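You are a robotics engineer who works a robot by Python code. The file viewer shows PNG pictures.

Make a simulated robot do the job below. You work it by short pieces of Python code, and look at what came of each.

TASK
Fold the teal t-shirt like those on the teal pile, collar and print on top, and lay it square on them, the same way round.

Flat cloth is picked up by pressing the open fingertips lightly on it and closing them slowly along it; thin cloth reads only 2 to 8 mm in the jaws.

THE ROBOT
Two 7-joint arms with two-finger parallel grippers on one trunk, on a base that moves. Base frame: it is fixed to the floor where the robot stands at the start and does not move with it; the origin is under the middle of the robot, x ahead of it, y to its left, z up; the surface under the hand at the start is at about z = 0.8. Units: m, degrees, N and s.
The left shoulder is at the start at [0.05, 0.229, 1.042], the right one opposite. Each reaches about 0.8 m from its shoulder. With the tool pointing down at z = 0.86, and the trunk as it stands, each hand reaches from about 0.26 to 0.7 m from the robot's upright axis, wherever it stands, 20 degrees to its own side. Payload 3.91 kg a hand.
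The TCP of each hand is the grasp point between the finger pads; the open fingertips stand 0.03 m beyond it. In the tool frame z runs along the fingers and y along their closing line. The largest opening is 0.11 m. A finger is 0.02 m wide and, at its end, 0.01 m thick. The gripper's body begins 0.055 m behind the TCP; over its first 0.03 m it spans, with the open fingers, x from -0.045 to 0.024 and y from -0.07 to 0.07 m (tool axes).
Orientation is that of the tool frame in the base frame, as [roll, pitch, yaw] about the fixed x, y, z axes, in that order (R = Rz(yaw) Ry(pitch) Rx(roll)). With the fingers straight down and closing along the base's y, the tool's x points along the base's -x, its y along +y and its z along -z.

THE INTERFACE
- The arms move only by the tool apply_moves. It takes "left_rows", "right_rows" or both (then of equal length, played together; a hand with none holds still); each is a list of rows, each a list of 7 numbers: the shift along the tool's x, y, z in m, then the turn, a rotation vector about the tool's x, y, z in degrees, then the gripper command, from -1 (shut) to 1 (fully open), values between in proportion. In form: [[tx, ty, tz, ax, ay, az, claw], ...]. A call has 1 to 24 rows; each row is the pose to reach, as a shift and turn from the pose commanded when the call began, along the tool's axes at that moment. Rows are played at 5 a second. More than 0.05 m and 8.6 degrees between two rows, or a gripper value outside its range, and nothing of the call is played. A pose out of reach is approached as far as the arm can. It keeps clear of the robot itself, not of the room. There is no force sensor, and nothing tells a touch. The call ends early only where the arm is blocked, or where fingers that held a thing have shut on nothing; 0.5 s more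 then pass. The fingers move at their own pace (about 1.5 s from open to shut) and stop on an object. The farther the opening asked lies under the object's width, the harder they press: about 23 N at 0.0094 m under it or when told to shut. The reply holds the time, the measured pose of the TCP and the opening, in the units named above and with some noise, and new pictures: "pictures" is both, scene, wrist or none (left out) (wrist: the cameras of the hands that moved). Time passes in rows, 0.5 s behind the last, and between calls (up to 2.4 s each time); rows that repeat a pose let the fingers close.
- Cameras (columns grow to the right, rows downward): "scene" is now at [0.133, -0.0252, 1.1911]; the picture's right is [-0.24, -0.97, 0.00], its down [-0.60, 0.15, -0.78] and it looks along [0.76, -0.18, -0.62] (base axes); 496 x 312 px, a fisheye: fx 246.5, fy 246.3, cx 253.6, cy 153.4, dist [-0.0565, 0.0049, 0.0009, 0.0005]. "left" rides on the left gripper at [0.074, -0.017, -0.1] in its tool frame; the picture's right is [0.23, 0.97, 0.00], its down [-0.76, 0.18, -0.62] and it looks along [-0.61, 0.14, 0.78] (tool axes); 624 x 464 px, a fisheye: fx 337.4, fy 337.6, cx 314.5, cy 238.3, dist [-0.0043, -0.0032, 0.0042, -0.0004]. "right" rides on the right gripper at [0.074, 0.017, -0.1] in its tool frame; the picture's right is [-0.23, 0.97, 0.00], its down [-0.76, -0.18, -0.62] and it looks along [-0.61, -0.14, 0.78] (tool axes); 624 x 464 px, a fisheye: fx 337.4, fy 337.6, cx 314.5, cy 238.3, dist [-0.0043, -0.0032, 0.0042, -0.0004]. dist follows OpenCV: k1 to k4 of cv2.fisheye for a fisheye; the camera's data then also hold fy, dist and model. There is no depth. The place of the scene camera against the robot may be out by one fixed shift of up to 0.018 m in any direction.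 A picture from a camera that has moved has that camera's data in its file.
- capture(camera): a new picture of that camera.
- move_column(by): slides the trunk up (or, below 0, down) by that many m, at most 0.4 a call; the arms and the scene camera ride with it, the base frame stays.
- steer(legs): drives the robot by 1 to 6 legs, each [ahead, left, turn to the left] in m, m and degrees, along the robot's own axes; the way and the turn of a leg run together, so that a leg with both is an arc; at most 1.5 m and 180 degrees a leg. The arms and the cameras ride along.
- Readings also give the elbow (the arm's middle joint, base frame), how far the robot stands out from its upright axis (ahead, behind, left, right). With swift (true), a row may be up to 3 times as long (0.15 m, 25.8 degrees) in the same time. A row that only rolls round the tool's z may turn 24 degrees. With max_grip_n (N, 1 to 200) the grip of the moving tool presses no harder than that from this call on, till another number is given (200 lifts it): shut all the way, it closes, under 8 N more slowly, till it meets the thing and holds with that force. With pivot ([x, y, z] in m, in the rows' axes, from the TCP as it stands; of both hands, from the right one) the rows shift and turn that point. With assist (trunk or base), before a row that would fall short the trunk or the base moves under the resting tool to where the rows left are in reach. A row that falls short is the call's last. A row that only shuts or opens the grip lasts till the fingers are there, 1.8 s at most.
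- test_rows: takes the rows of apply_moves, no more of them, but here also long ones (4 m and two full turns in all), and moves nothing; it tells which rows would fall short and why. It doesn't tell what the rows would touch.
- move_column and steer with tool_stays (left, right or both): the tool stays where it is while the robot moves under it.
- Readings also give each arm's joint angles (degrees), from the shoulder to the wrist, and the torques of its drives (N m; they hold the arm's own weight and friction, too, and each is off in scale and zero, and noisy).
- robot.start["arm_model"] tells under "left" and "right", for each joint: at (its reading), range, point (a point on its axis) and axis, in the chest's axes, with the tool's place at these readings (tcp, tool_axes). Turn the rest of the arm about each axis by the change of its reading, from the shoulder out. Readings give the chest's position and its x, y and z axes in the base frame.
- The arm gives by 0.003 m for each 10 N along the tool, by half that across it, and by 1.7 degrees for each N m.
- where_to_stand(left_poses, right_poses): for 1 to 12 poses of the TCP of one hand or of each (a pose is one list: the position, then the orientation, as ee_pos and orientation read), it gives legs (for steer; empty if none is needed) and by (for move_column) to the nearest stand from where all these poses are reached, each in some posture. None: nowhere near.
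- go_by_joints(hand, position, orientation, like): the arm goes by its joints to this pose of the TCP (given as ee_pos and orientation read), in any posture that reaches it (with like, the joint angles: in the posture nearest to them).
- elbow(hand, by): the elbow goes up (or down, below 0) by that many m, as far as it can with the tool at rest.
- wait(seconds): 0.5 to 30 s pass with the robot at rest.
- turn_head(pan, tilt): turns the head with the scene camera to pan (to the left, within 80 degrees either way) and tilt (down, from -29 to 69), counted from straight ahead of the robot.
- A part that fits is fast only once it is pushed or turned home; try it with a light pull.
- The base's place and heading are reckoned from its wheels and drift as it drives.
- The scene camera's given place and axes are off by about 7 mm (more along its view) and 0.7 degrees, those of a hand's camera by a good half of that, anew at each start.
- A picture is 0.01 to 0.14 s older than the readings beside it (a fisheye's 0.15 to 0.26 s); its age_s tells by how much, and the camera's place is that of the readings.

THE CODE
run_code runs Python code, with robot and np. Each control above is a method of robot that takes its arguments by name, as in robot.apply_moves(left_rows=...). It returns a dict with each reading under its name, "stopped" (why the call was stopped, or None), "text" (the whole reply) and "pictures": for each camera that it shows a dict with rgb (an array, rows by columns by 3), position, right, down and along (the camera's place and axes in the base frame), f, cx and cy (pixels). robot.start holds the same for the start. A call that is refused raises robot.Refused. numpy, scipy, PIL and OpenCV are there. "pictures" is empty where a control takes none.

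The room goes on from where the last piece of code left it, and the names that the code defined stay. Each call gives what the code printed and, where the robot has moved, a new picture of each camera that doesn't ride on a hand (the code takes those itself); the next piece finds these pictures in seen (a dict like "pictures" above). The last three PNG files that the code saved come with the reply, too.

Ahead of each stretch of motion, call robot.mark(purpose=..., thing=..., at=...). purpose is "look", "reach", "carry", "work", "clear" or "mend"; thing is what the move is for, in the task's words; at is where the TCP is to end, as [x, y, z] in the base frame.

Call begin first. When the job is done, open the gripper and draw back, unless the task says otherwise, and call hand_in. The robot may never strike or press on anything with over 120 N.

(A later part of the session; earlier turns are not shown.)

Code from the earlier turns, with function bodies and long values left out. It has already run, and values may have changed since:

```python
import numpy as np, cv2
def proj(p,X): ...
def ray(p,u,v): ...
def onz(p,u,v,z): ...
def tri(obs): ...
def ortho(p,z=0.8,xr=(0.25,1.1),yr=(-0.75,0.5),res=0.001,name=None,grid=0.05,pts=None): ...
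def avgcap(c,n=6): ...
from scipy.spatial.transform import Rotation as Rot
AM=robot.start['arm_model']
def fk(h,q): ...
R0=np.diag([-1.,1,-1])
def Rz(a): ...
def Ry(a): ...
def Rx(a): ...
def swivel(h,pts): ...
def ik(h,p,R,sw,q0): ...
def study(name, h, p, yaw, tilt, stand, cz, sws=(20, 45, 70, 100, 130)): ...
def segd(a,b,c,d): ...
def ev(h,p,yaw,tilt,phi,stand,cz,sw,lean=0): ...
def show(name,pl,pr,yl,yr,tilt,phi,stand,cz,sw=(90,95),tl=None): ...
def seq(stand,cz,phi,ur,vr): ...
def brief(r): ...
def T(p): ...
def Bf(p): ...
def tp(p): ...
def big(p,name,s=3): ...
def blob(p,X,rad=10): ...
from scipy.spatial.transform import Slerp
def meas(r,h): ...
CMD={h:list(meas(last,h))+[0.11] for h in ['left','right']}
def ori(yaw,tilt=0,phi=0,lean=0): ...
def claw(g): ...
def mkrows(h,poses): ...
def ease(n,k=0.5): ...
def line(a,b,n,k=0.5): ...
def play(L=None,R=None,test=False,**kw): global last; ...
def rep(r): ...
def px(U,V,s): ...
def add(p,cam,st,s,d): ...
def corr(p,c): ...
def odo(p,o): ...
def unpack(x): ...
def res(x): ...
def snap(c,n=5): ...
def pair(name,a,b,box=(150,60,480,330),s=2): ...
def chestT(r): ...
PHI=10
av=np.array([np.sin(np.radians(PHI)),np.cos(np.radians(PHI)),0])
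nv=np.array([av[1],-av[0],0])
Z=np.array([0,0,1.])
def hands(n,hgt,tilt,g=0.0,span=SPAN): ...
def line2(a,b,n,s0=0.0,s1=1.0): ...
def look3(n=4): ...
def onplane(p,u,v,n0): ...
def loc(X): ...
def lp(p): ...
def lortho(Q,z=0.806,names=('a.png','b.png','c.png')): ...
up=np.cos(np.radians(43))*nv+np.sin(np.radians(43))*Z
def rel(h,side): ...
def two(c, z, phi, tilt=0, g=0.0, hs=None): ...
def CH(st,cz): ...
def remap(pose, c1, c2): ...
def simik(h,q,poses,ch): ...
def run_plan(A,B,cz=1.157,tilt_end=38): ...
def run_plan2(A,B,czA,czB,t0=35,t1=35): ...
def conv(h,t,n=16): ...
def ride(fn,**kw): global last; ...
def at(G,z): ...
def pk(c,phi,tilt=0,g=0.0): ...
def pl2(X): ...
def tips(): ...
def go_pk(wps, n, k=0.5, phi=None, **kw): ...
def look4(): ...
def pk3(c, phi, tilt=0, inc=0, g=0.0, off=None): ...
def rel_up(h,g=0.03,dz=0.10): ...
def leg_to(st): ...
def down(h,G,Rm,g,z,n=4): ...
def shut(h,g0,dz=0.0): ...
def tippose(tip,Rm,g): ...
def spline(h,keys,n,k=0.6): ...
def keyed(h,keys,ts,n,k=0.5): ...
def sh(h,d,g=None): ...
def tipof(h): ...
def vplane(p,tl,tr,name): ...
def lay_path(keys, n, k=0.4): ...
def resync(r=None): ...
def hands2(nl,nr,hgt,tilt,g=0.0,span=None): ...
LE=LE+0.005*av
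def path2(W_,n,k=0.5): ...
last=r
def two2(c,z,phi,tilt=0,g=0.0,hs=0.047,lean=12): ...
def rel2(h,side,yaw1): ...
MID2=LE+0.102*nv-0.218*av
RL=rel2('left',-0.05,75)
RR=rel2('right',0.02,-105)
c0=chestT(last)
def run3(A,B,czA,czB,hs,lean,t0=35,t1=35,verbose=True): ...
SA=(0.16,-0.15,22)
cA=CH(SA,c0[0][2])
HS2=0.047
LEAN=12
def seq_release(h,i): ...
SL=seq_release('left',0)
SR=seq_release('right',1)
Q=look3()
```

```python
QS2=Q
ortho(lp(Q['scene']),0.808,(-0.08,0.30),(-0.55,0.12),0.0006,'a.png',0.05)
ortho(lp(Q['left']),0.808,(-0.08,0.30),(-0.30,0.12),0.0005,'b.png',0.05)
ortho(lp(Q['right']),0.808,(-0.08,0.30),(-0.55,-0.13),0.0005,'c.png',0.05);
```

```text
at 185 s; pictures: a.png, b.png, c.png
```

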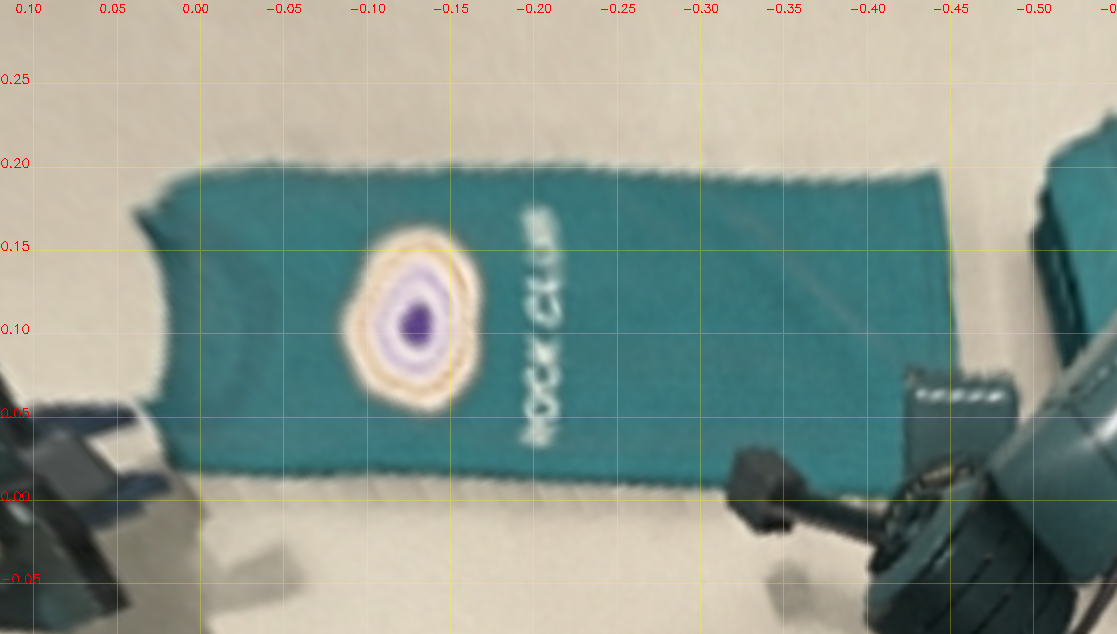

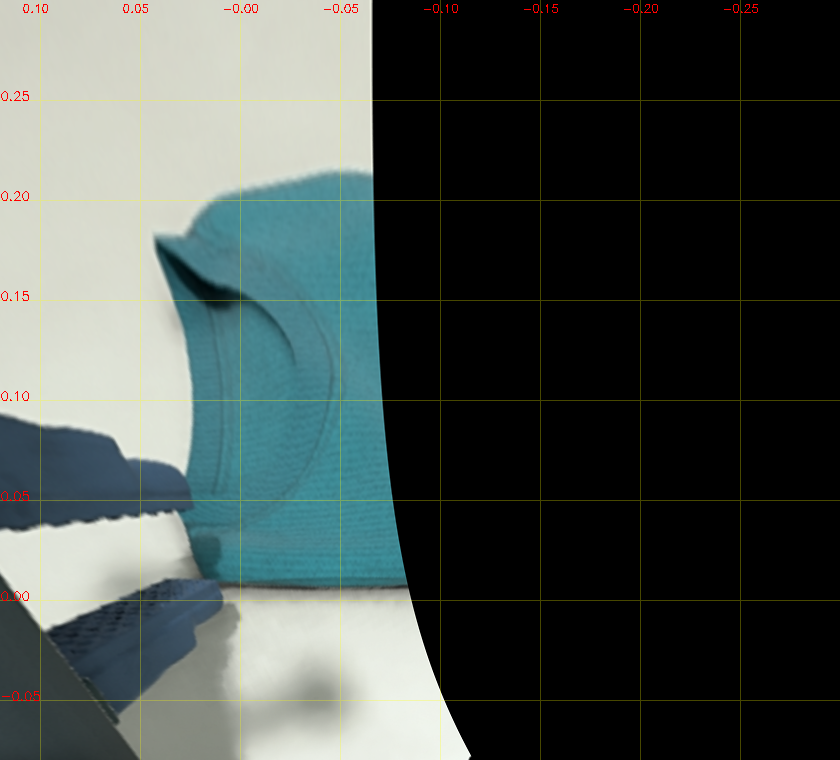

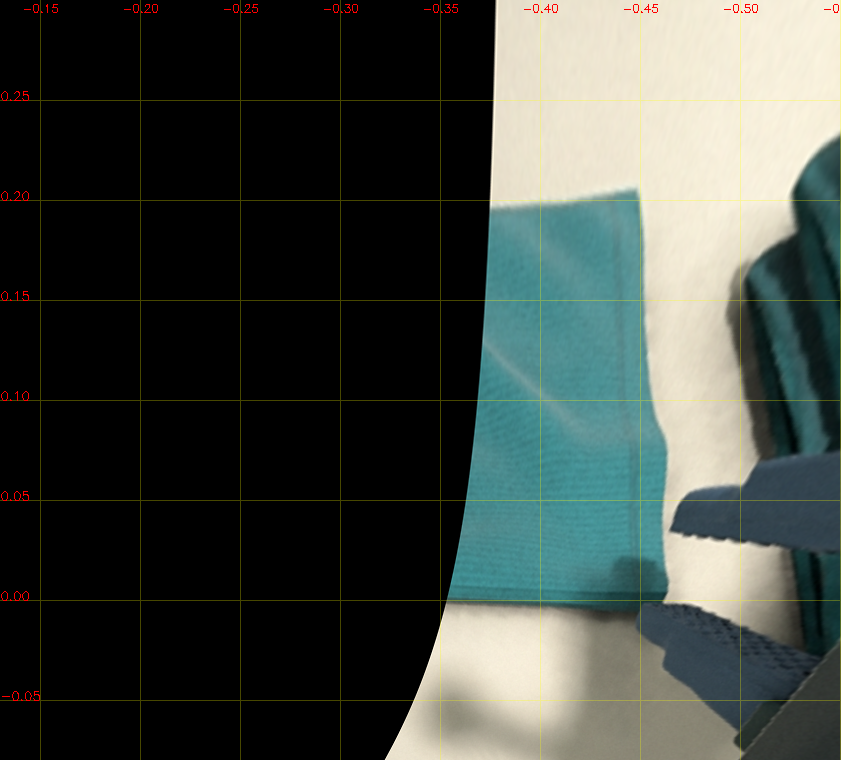

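```python
PS2=11.5
MID2=LE+0.105*nv-0.217*av; print(MID2)
def seq_conv(h,i):
    a=tuple(CMD[h]); b=remap(two2(MID2,0.92,PS2,0,0.06,HS2,LEAN)[i],cA,chestT(last))
    sl=Slerp([0,1],Rot.from_matrix([a[1],b[1]])); n=17; out=[]
    for j,s in enumerate(ease(n,0.45)):
        t=(j+1)/n
        pp=a[0]+(b[0]-a[0])*s; pp[2]=a[0][2]+(b[0][2]-a[0][2])*(1-(1-t)**3)
        out.append((pp,sl(min(s,1)).as_matrix(),0.02+(0.06-0.02)*min(1,t*1.5)))
    return out
SL=seq_conv('left',0); SR=seq_conv('right',1)
r=play(SL,SR,test=True)
if 'every row' in r['text']:
    robot.mark(purpose='reach',thing='middle of the teal t-shirt',at=list(map(float,Bf(two2(MID2,0.805,PS2,0,0.06,HS2,LEAN)[0][0]))))
    r=play(SL,SR)
    print(leg_to(SA))
    Q=look3()
```

```text
[ 0.6765914 -0.0220123  0.803    ]
every row is in reach
stopped: None t 189.1 chest [0.0947, -0.1867, 1.1671]
left [ 0.6066 -0.1269  0.9481] dp [-2.1  0.7 -1.2] dR [ 0.5 -0.3 -0.2] gap 0.0586 elbow [0.414 0.13  1.047] 
   q [65.7, 5.8, -65.3, 86.6, 55.2, -99.1, 35.3] tau [13.22, -2.55, 4.64, 2.33, -0.1, 0.2, 0.06]
right [ 0.7056 -0.1696  0.9494] dp [-0.9  0.2  0. ] dR [ 0.4 -0.3 -0. ] gap 0.0591 elbow [ 0.523 -0.394  1.128] 
   q [82.0, 15.4, -79.4, 53.6, -89.8, 95.5, 71.5] tau [17.8, 0.01, 7.08, 1.89, 0.0, -0.01, -0.01]
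[0.03779849903776754, 0.007243278123927346, 11.87394948843245]
at 189 s; pictures: scene, a.png, b.png, c.png
```

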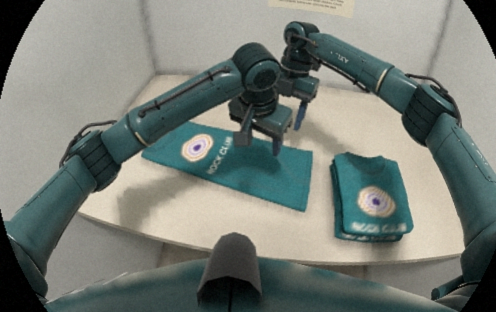

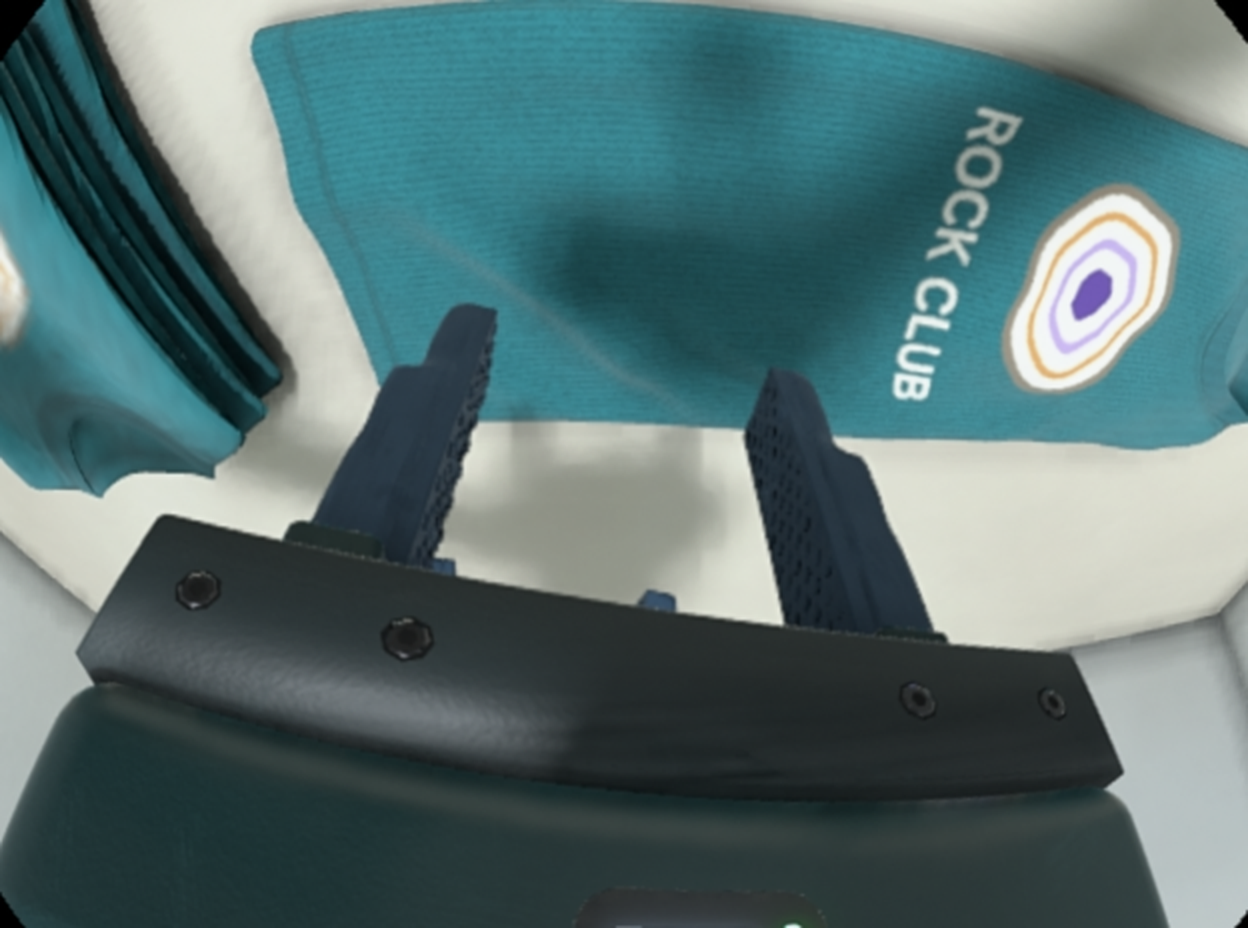

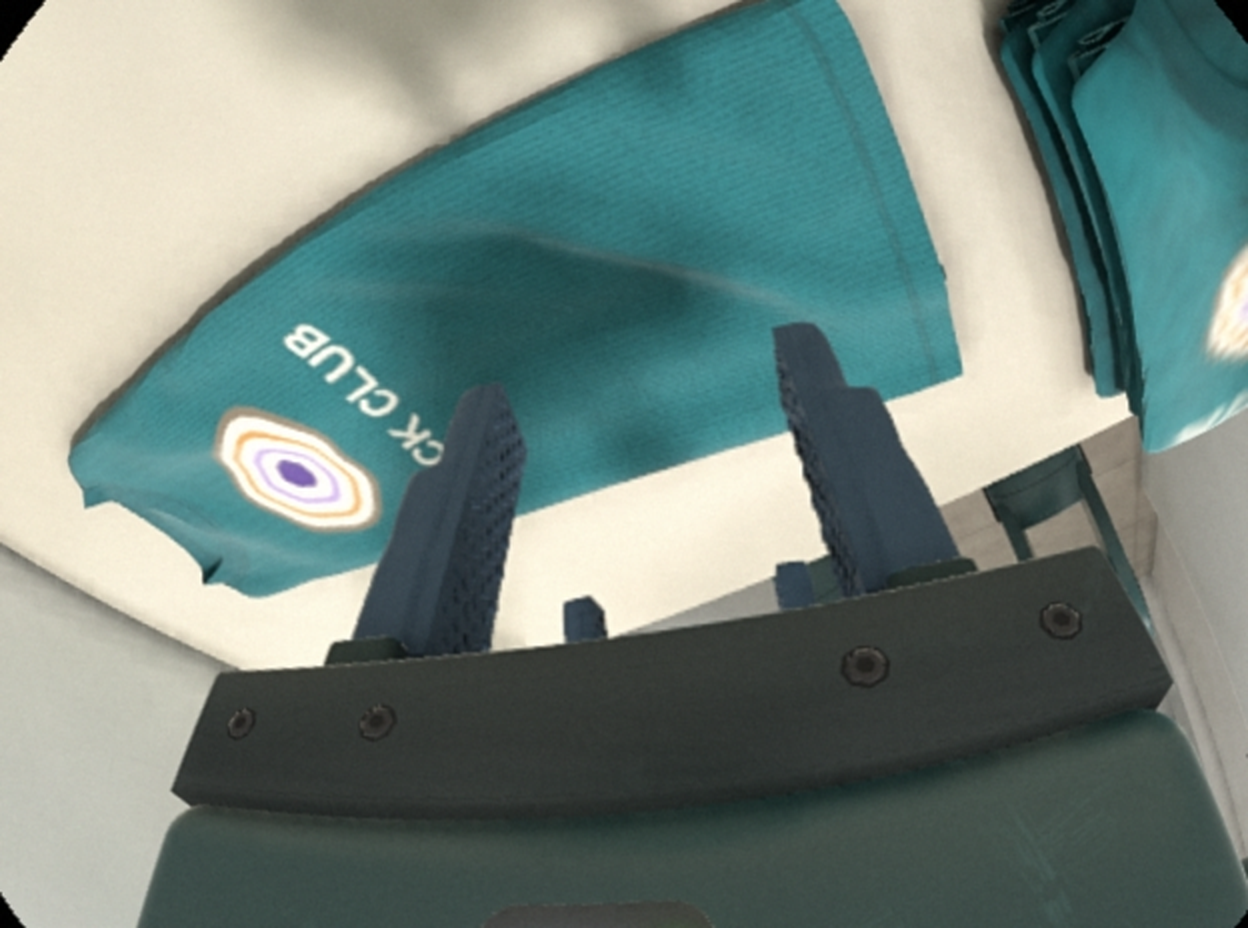

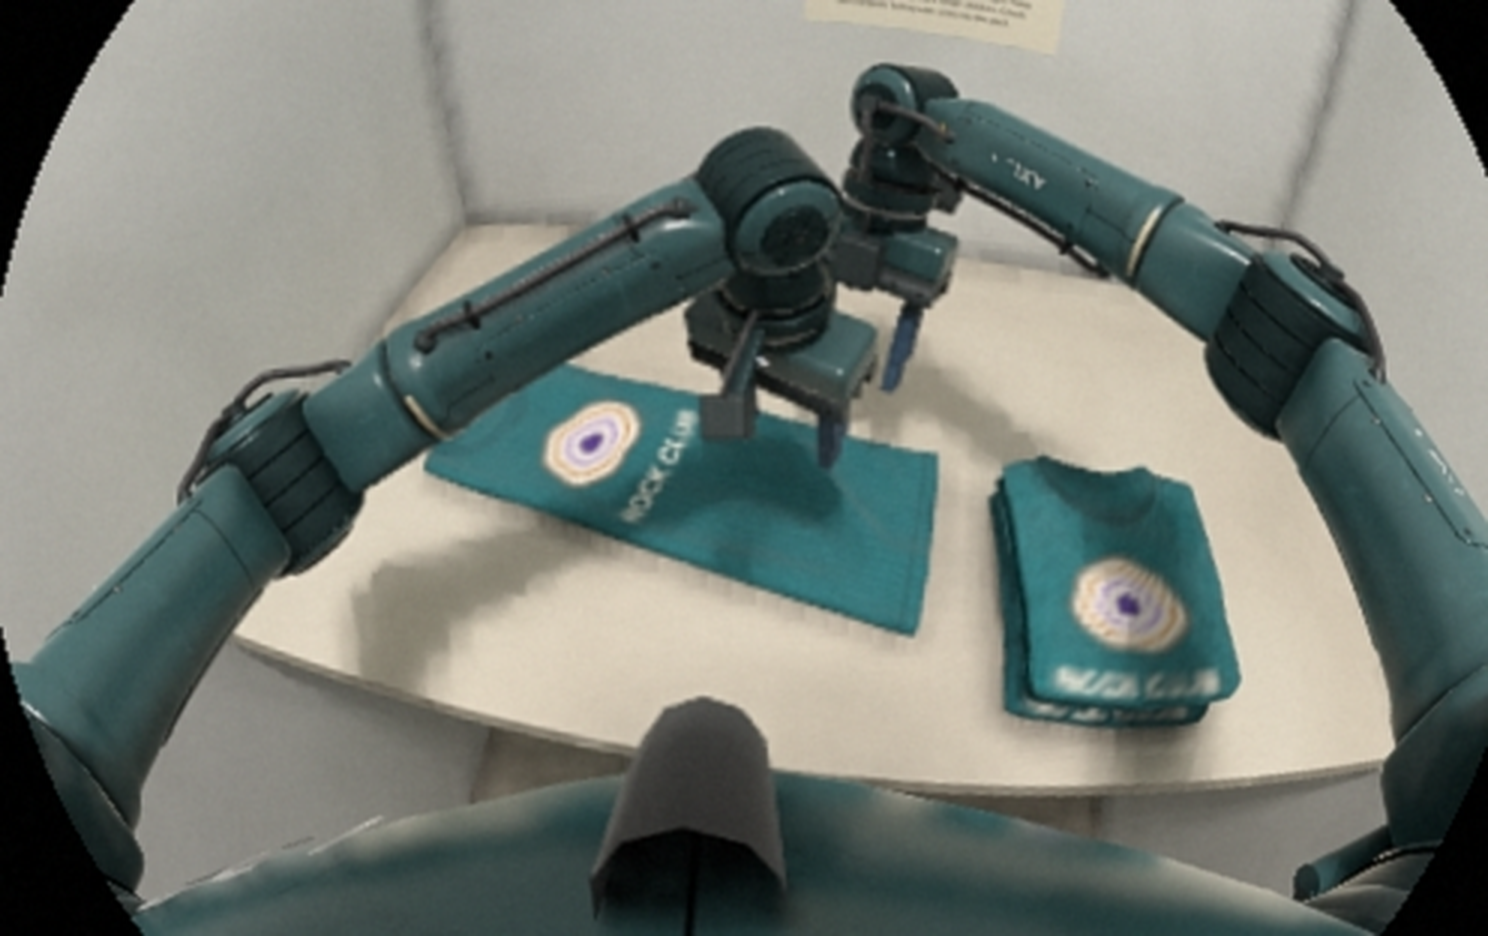

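```python
Q0c=Q
r=ride(robot.steer,legs=[leg_to(SA)])
Q={c:snap(c,4) for c in ['scene','left','right']}; QA=Q
ortho(lp(Q['scene']),0.808,(-0.08,0.30),(-0.55,0.12),0.0006,'a.png',0.05)
ortho(lp(Q['left']),0.808,(-0.05,0.27),(-0.50,0.08),0.0005,'b.png',0.05)
ortho(lp(Q['right']),0.808,(-0.05,0.27),(-0.50,0.08),0.0005,'c.png',0.05);
```

```text
stopped: None t 190.5 chest [0.1327, -0.1753, 1.1671]
left [ 0.6241 -0.0127  0.9478] dp [-2.   0.3 -1.5] dR [ 0.5 -0.3 -0.2] gap 0.0586 elbow [0.383 0.2   1.047] 
   q [65.6, 5.7, -65.3, 86.6, 55.2, -99.0, 35.4] tau [13.34, -2.34, 4.69, 3.0, -0.19, 0.18, 0.03]
right [ 0.729  -0.0343  0.9496] dp [-1.3  0.3  0.3] dR [ 0.4 -0.3  0. ] gap 0.0591 elbow [ 0.597 -0.291  1.128] 
   q [82.0, 15.4, -79.4, 53.7, -89.8, 95.6, 71.5] tau [16.92, 0.51, 7.42, 1.59, 0.05, -0.03, -0.03]
stand [ 0.161 -0.15   1.167] 21.8
at 191 s; pictures: scene, a.png, b.png, c.png
```

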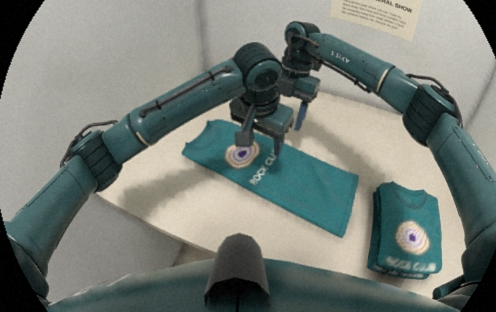

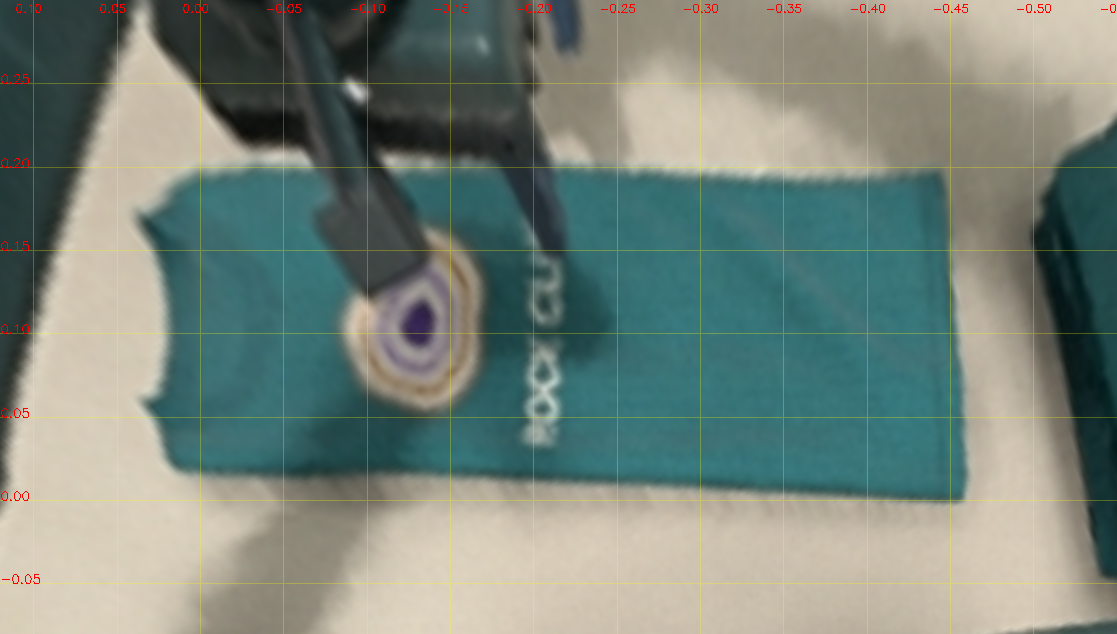

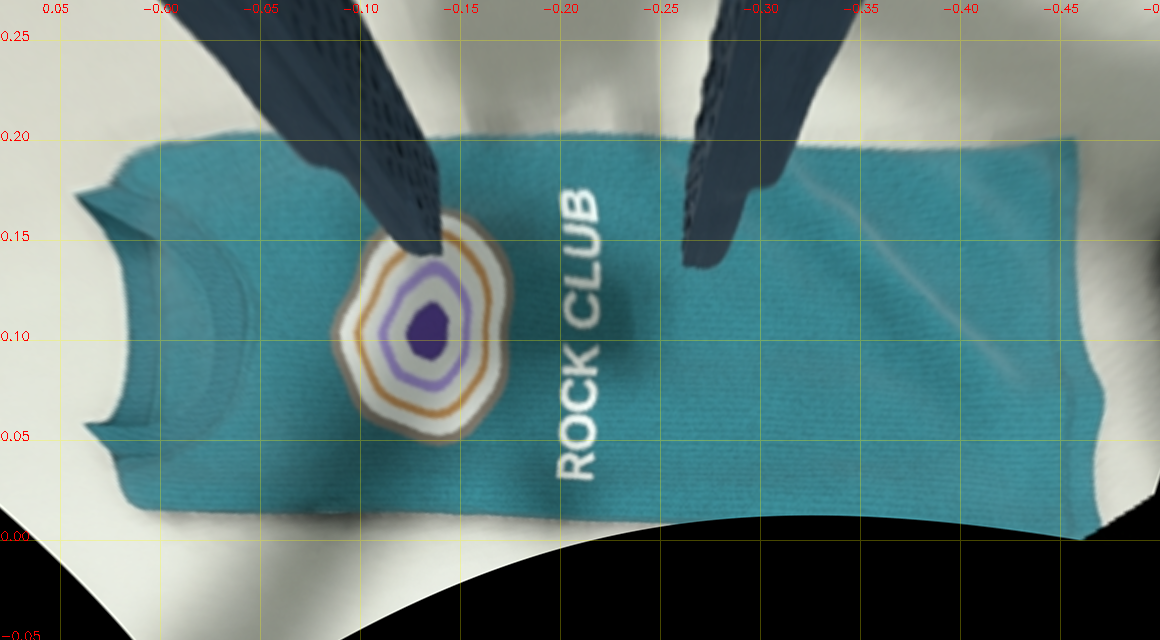

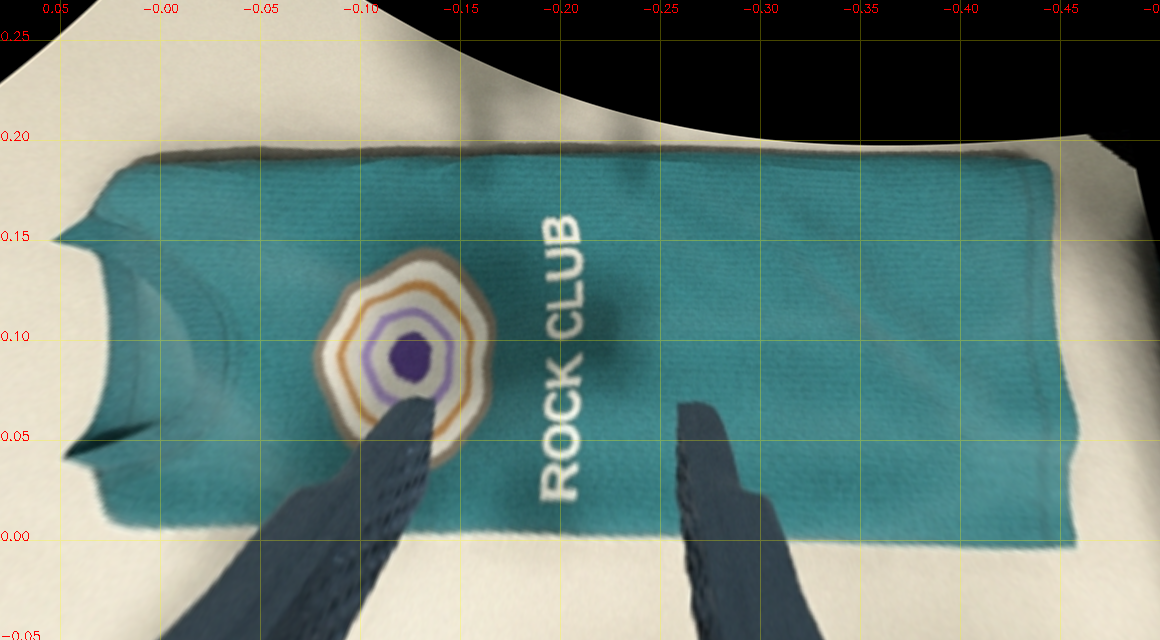

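```python
PS2=10.8
def hpose(h,n,a,z,g,phi=PS2,tilt=0,lean=LEAN):
    sg,yaw=(-1,0) if h=='left' else (1,-180)
    Rm=Rz(-phi)@Rx(tilt)@Ry(sg*lean)@Rz(yaw)@R0
    tip=LE+n*nv+a*av; tip[2]=z
    return (tip-0.03*Rm[:,2],Rm,g)
G0=0.066
def dn(h,n,a,z):
    S=line(CMD[h],hpose(h,n,a,z+0.02,G0),4); S+=line(S[-1],hpose(h,n,a,z,G0),3); return S
SL=dn('left',0.0565,-0.218,0.8075); SR=dn('right',0.1485,-0.212,0.8085)
r=play(SL,SR,test=True)
if 'every row' in r['text']:
    r=play(SL,SR); Q=look3()
```

```text
every row is in reach
stopped: None t 192.8 chest [0.1324, -0.1755, 1.1671]
left [ 0.6216 -0.0117  0.8377] dp [-0.9  1.7  0.9] dR [ 0.3 -0.3 -0.1] gap 0.0655 elbow [0.358 0.193 0.999] 
   q [55.9, 6.6, -70.9, 81.1, 47.1, -87.0, 33.4] tau [10.58, -2.43, 3.15, 2.65, -0.13, 0.16, 0.08]
right [ 0.7255 -0.0253  0.8387] dp [-0.9  0.5  0.9] dR [ 0.4 -0.3  0.1] gap 0.0661 elbow [ 0.58  -0.266  1.079] 
   q [72.9, 10.1, -82.9, 43.5, -93.6, 85.1, 64.7] tau [16.08, 0.66, 5.59, 1.76, -0.04, 0.05, -0.04]
at 193 s; pictures: scene, a.png, b.png, c.png
```

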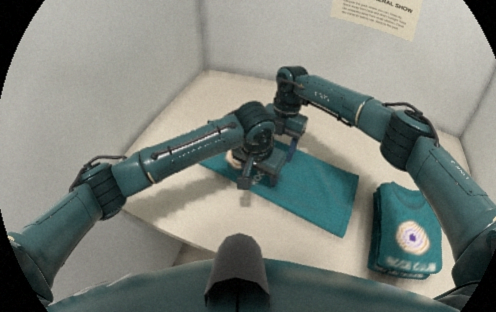

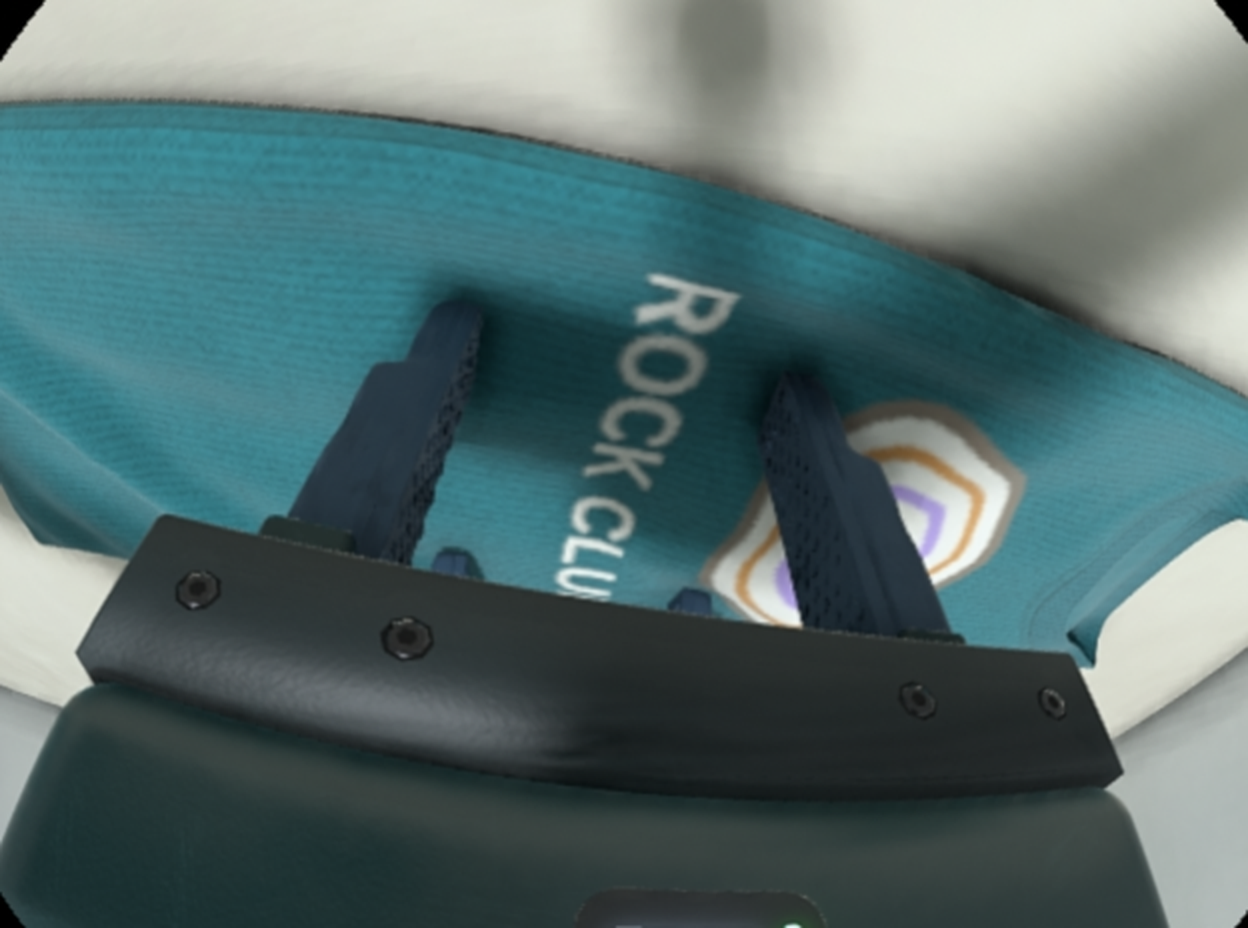

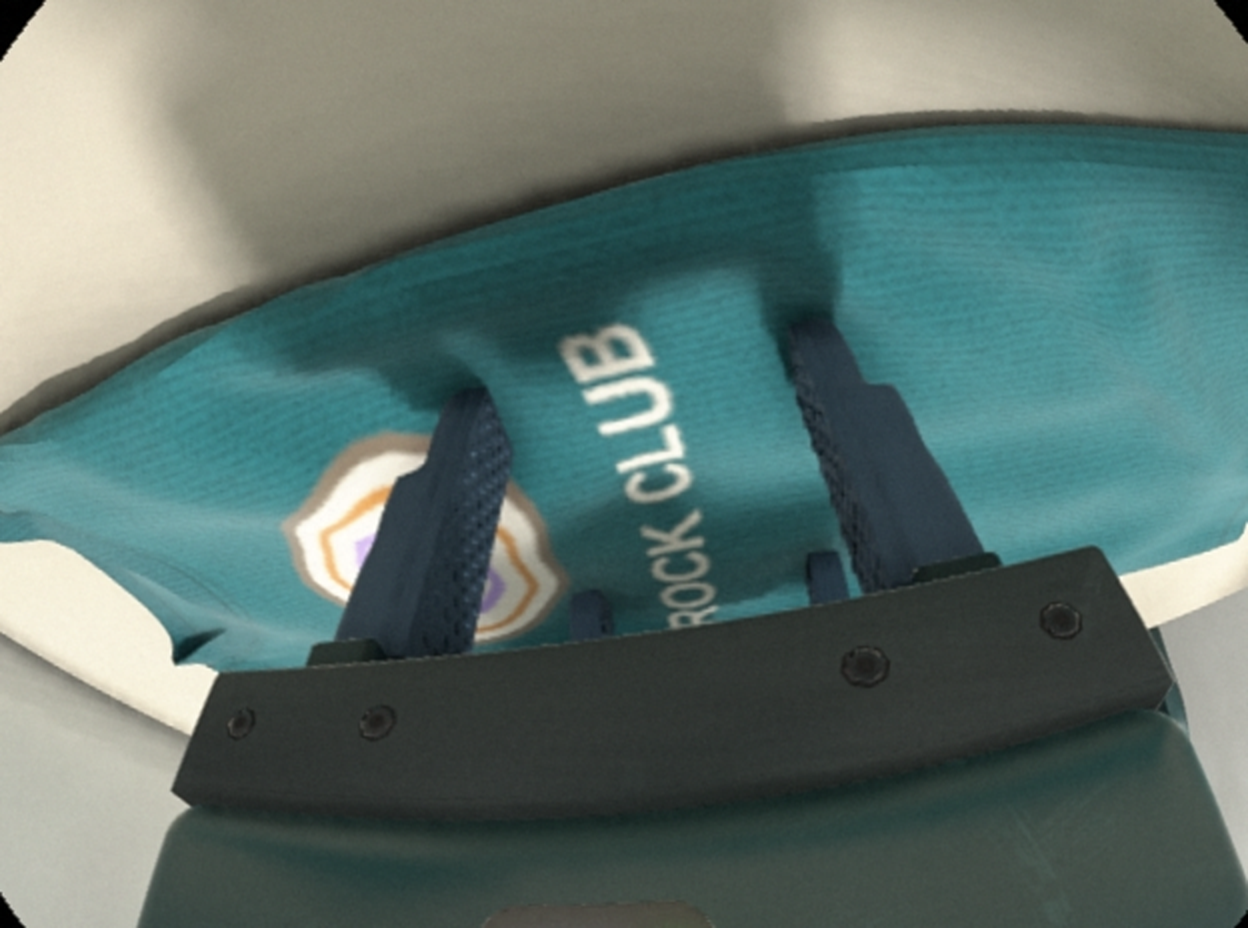

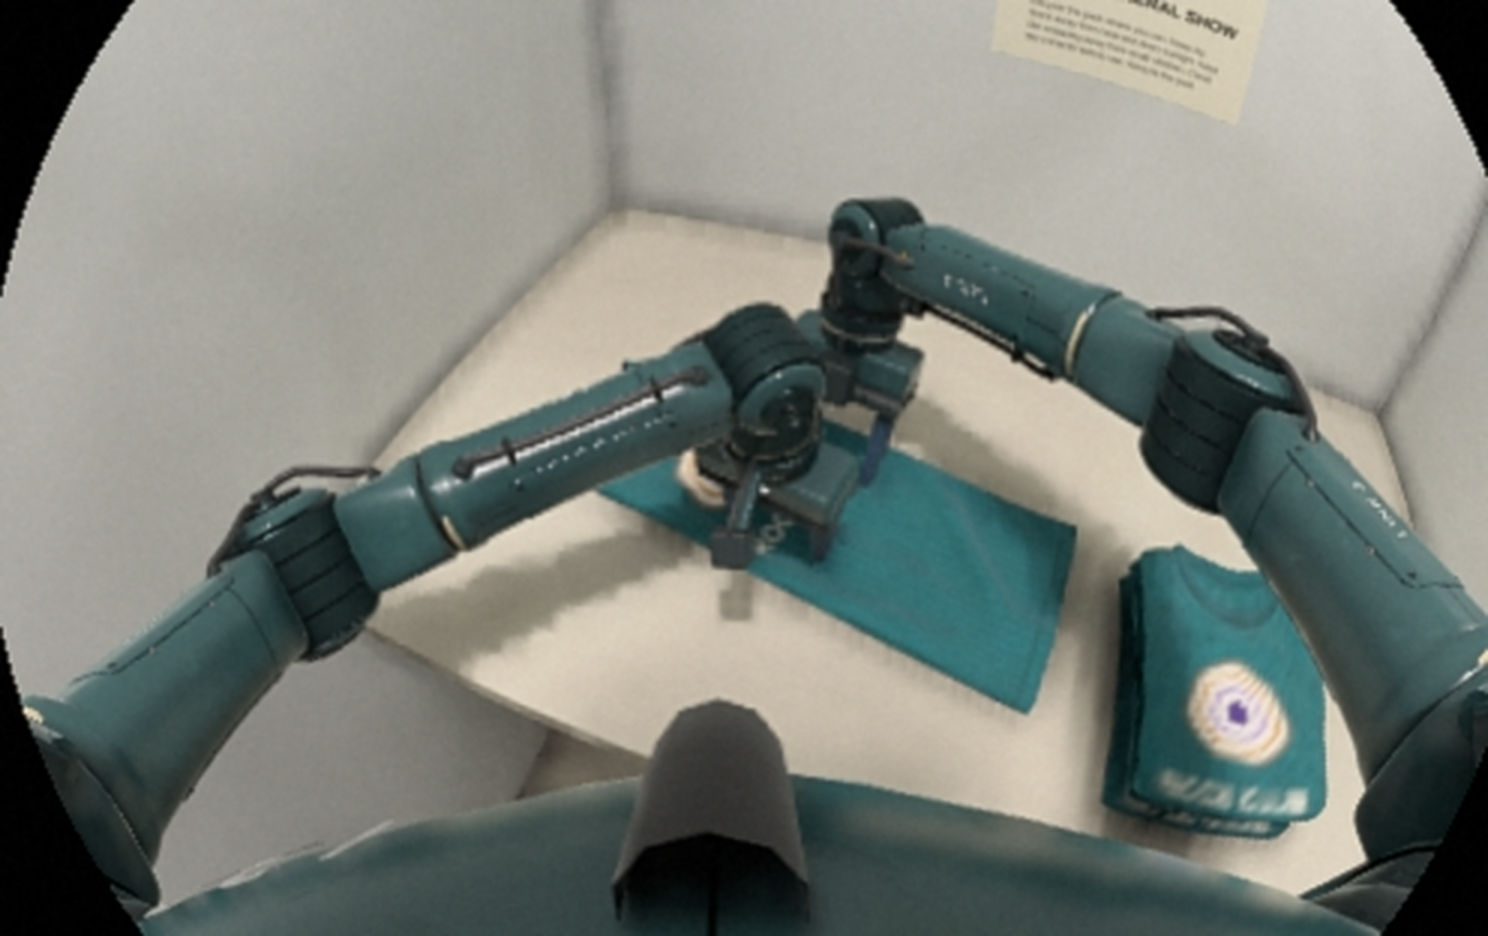

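```python
SL=[hpose('left',0.0565,-0.218,z,G0) for z in (0.8053,0.8035)]; SR=[hpose('right',0.1485,-0.212,z,G0) for z in (0.8063,0.8048)]
r=play(SL,SR); Q=look3()
```

```text
stopped: None t 193.5 chest [0.1316, -0.1754, 1.1673]
left [ 0.6215 -0.0121  0.8371] dp [-1.   1.4  4.3] dR [ 0.  -0.3 -0.2] gap 0.0653 elbow [0.358 0.193 0.998] 
   q [55.7, 6.5, -70.9, 80.9, 47.1, -86.7, 33.2] tau [7.53, -2.61, 1.94, 1.51, 0.09, 0.28, -0.01]
right [ 0.7252 -0.0251  0.8378] dp [-1.3  0.8  3.7] dR [ 0.4 -0.4  0.1] gap 0.0661 elbow [ 0.58  -0.264  1.078] 
   q [72.8, 9.8, -82.9, 43.0, -93.6, 84.9, 64.4] tau [14.14, -0.41, 4.29, 1.21, -0.08, -0.18, -0.08]
at 194 s; pictures: scene, a.png, b.png, c.png
```

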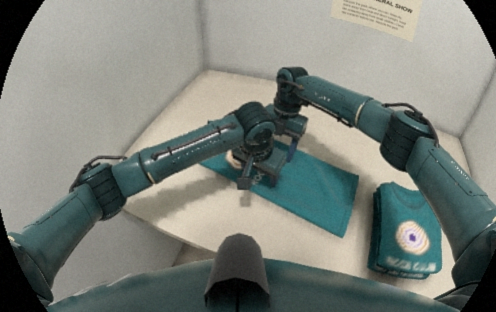

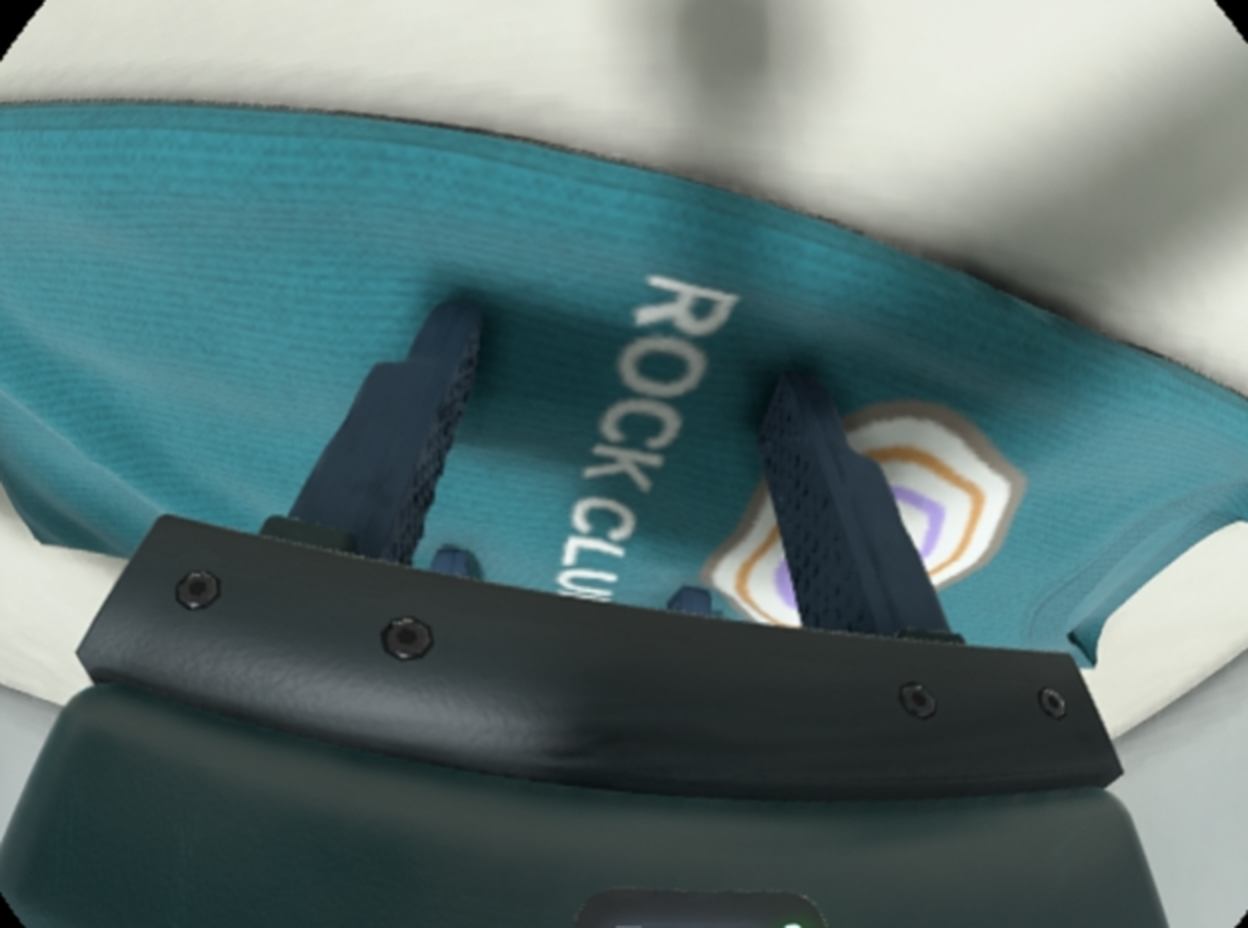

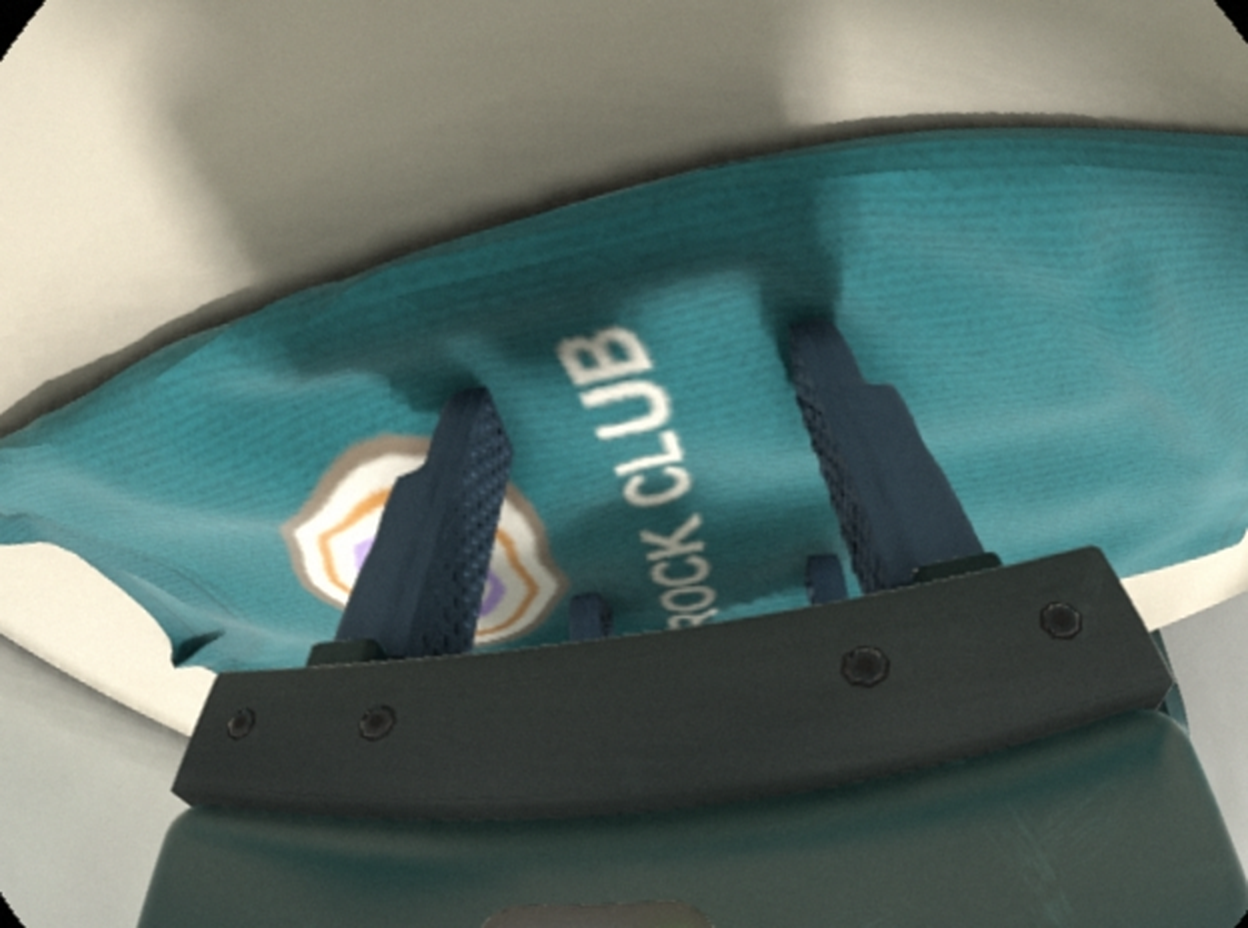

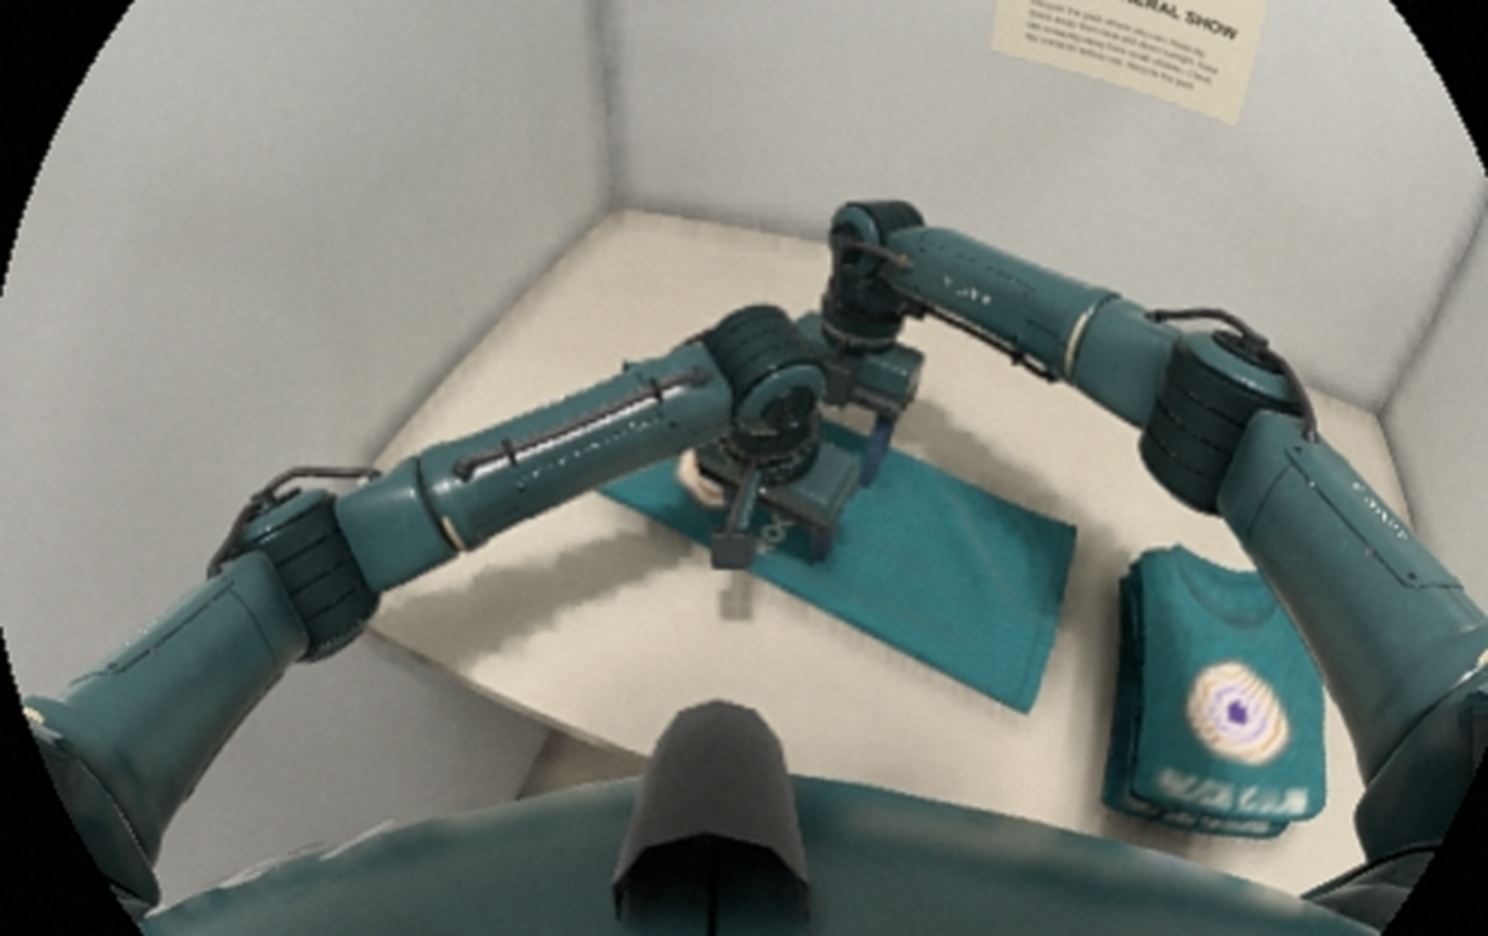

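```python
SL=shut('left',G0); SR=shut('right',G0); print(len(SL))
r=play(SL,SR); Q=look3()
```

```text
9
stopped: None t 198.1 chest [0.1317, -0.1756, 1.1671]
left [ 0.6218 -0.0128  0.8371] dp [-0.8  0.6  4.7] dR [ 0.5 -0.7 -0.4] gap 0.0073 elbow [0.358 0.193 0.998] 
   q [55.7, 6.4, -71.1, 81.1, 46.5, -86.7, 33.3] tau [8.17, -1.41, 1.32, 1.46, 0.18, -0.03, 0.0]
right [ 0.7253 -0.0252  0.8378] dp [-1.1  0.6  4.1] dR [ 0.6 -0.4  0.2] gap 0.0075 elbow [ 0.58  -0.265  1.078] 
   q [72.8, 10.0, -82.9, 43.3, -93.6, 84.8, 64.5] tau [14.04, 0.39, 4.25, 1.54, -0.15, -0.17, -0.03]
at 198 s; pictures: scene, a.png, b.png, c.png
```

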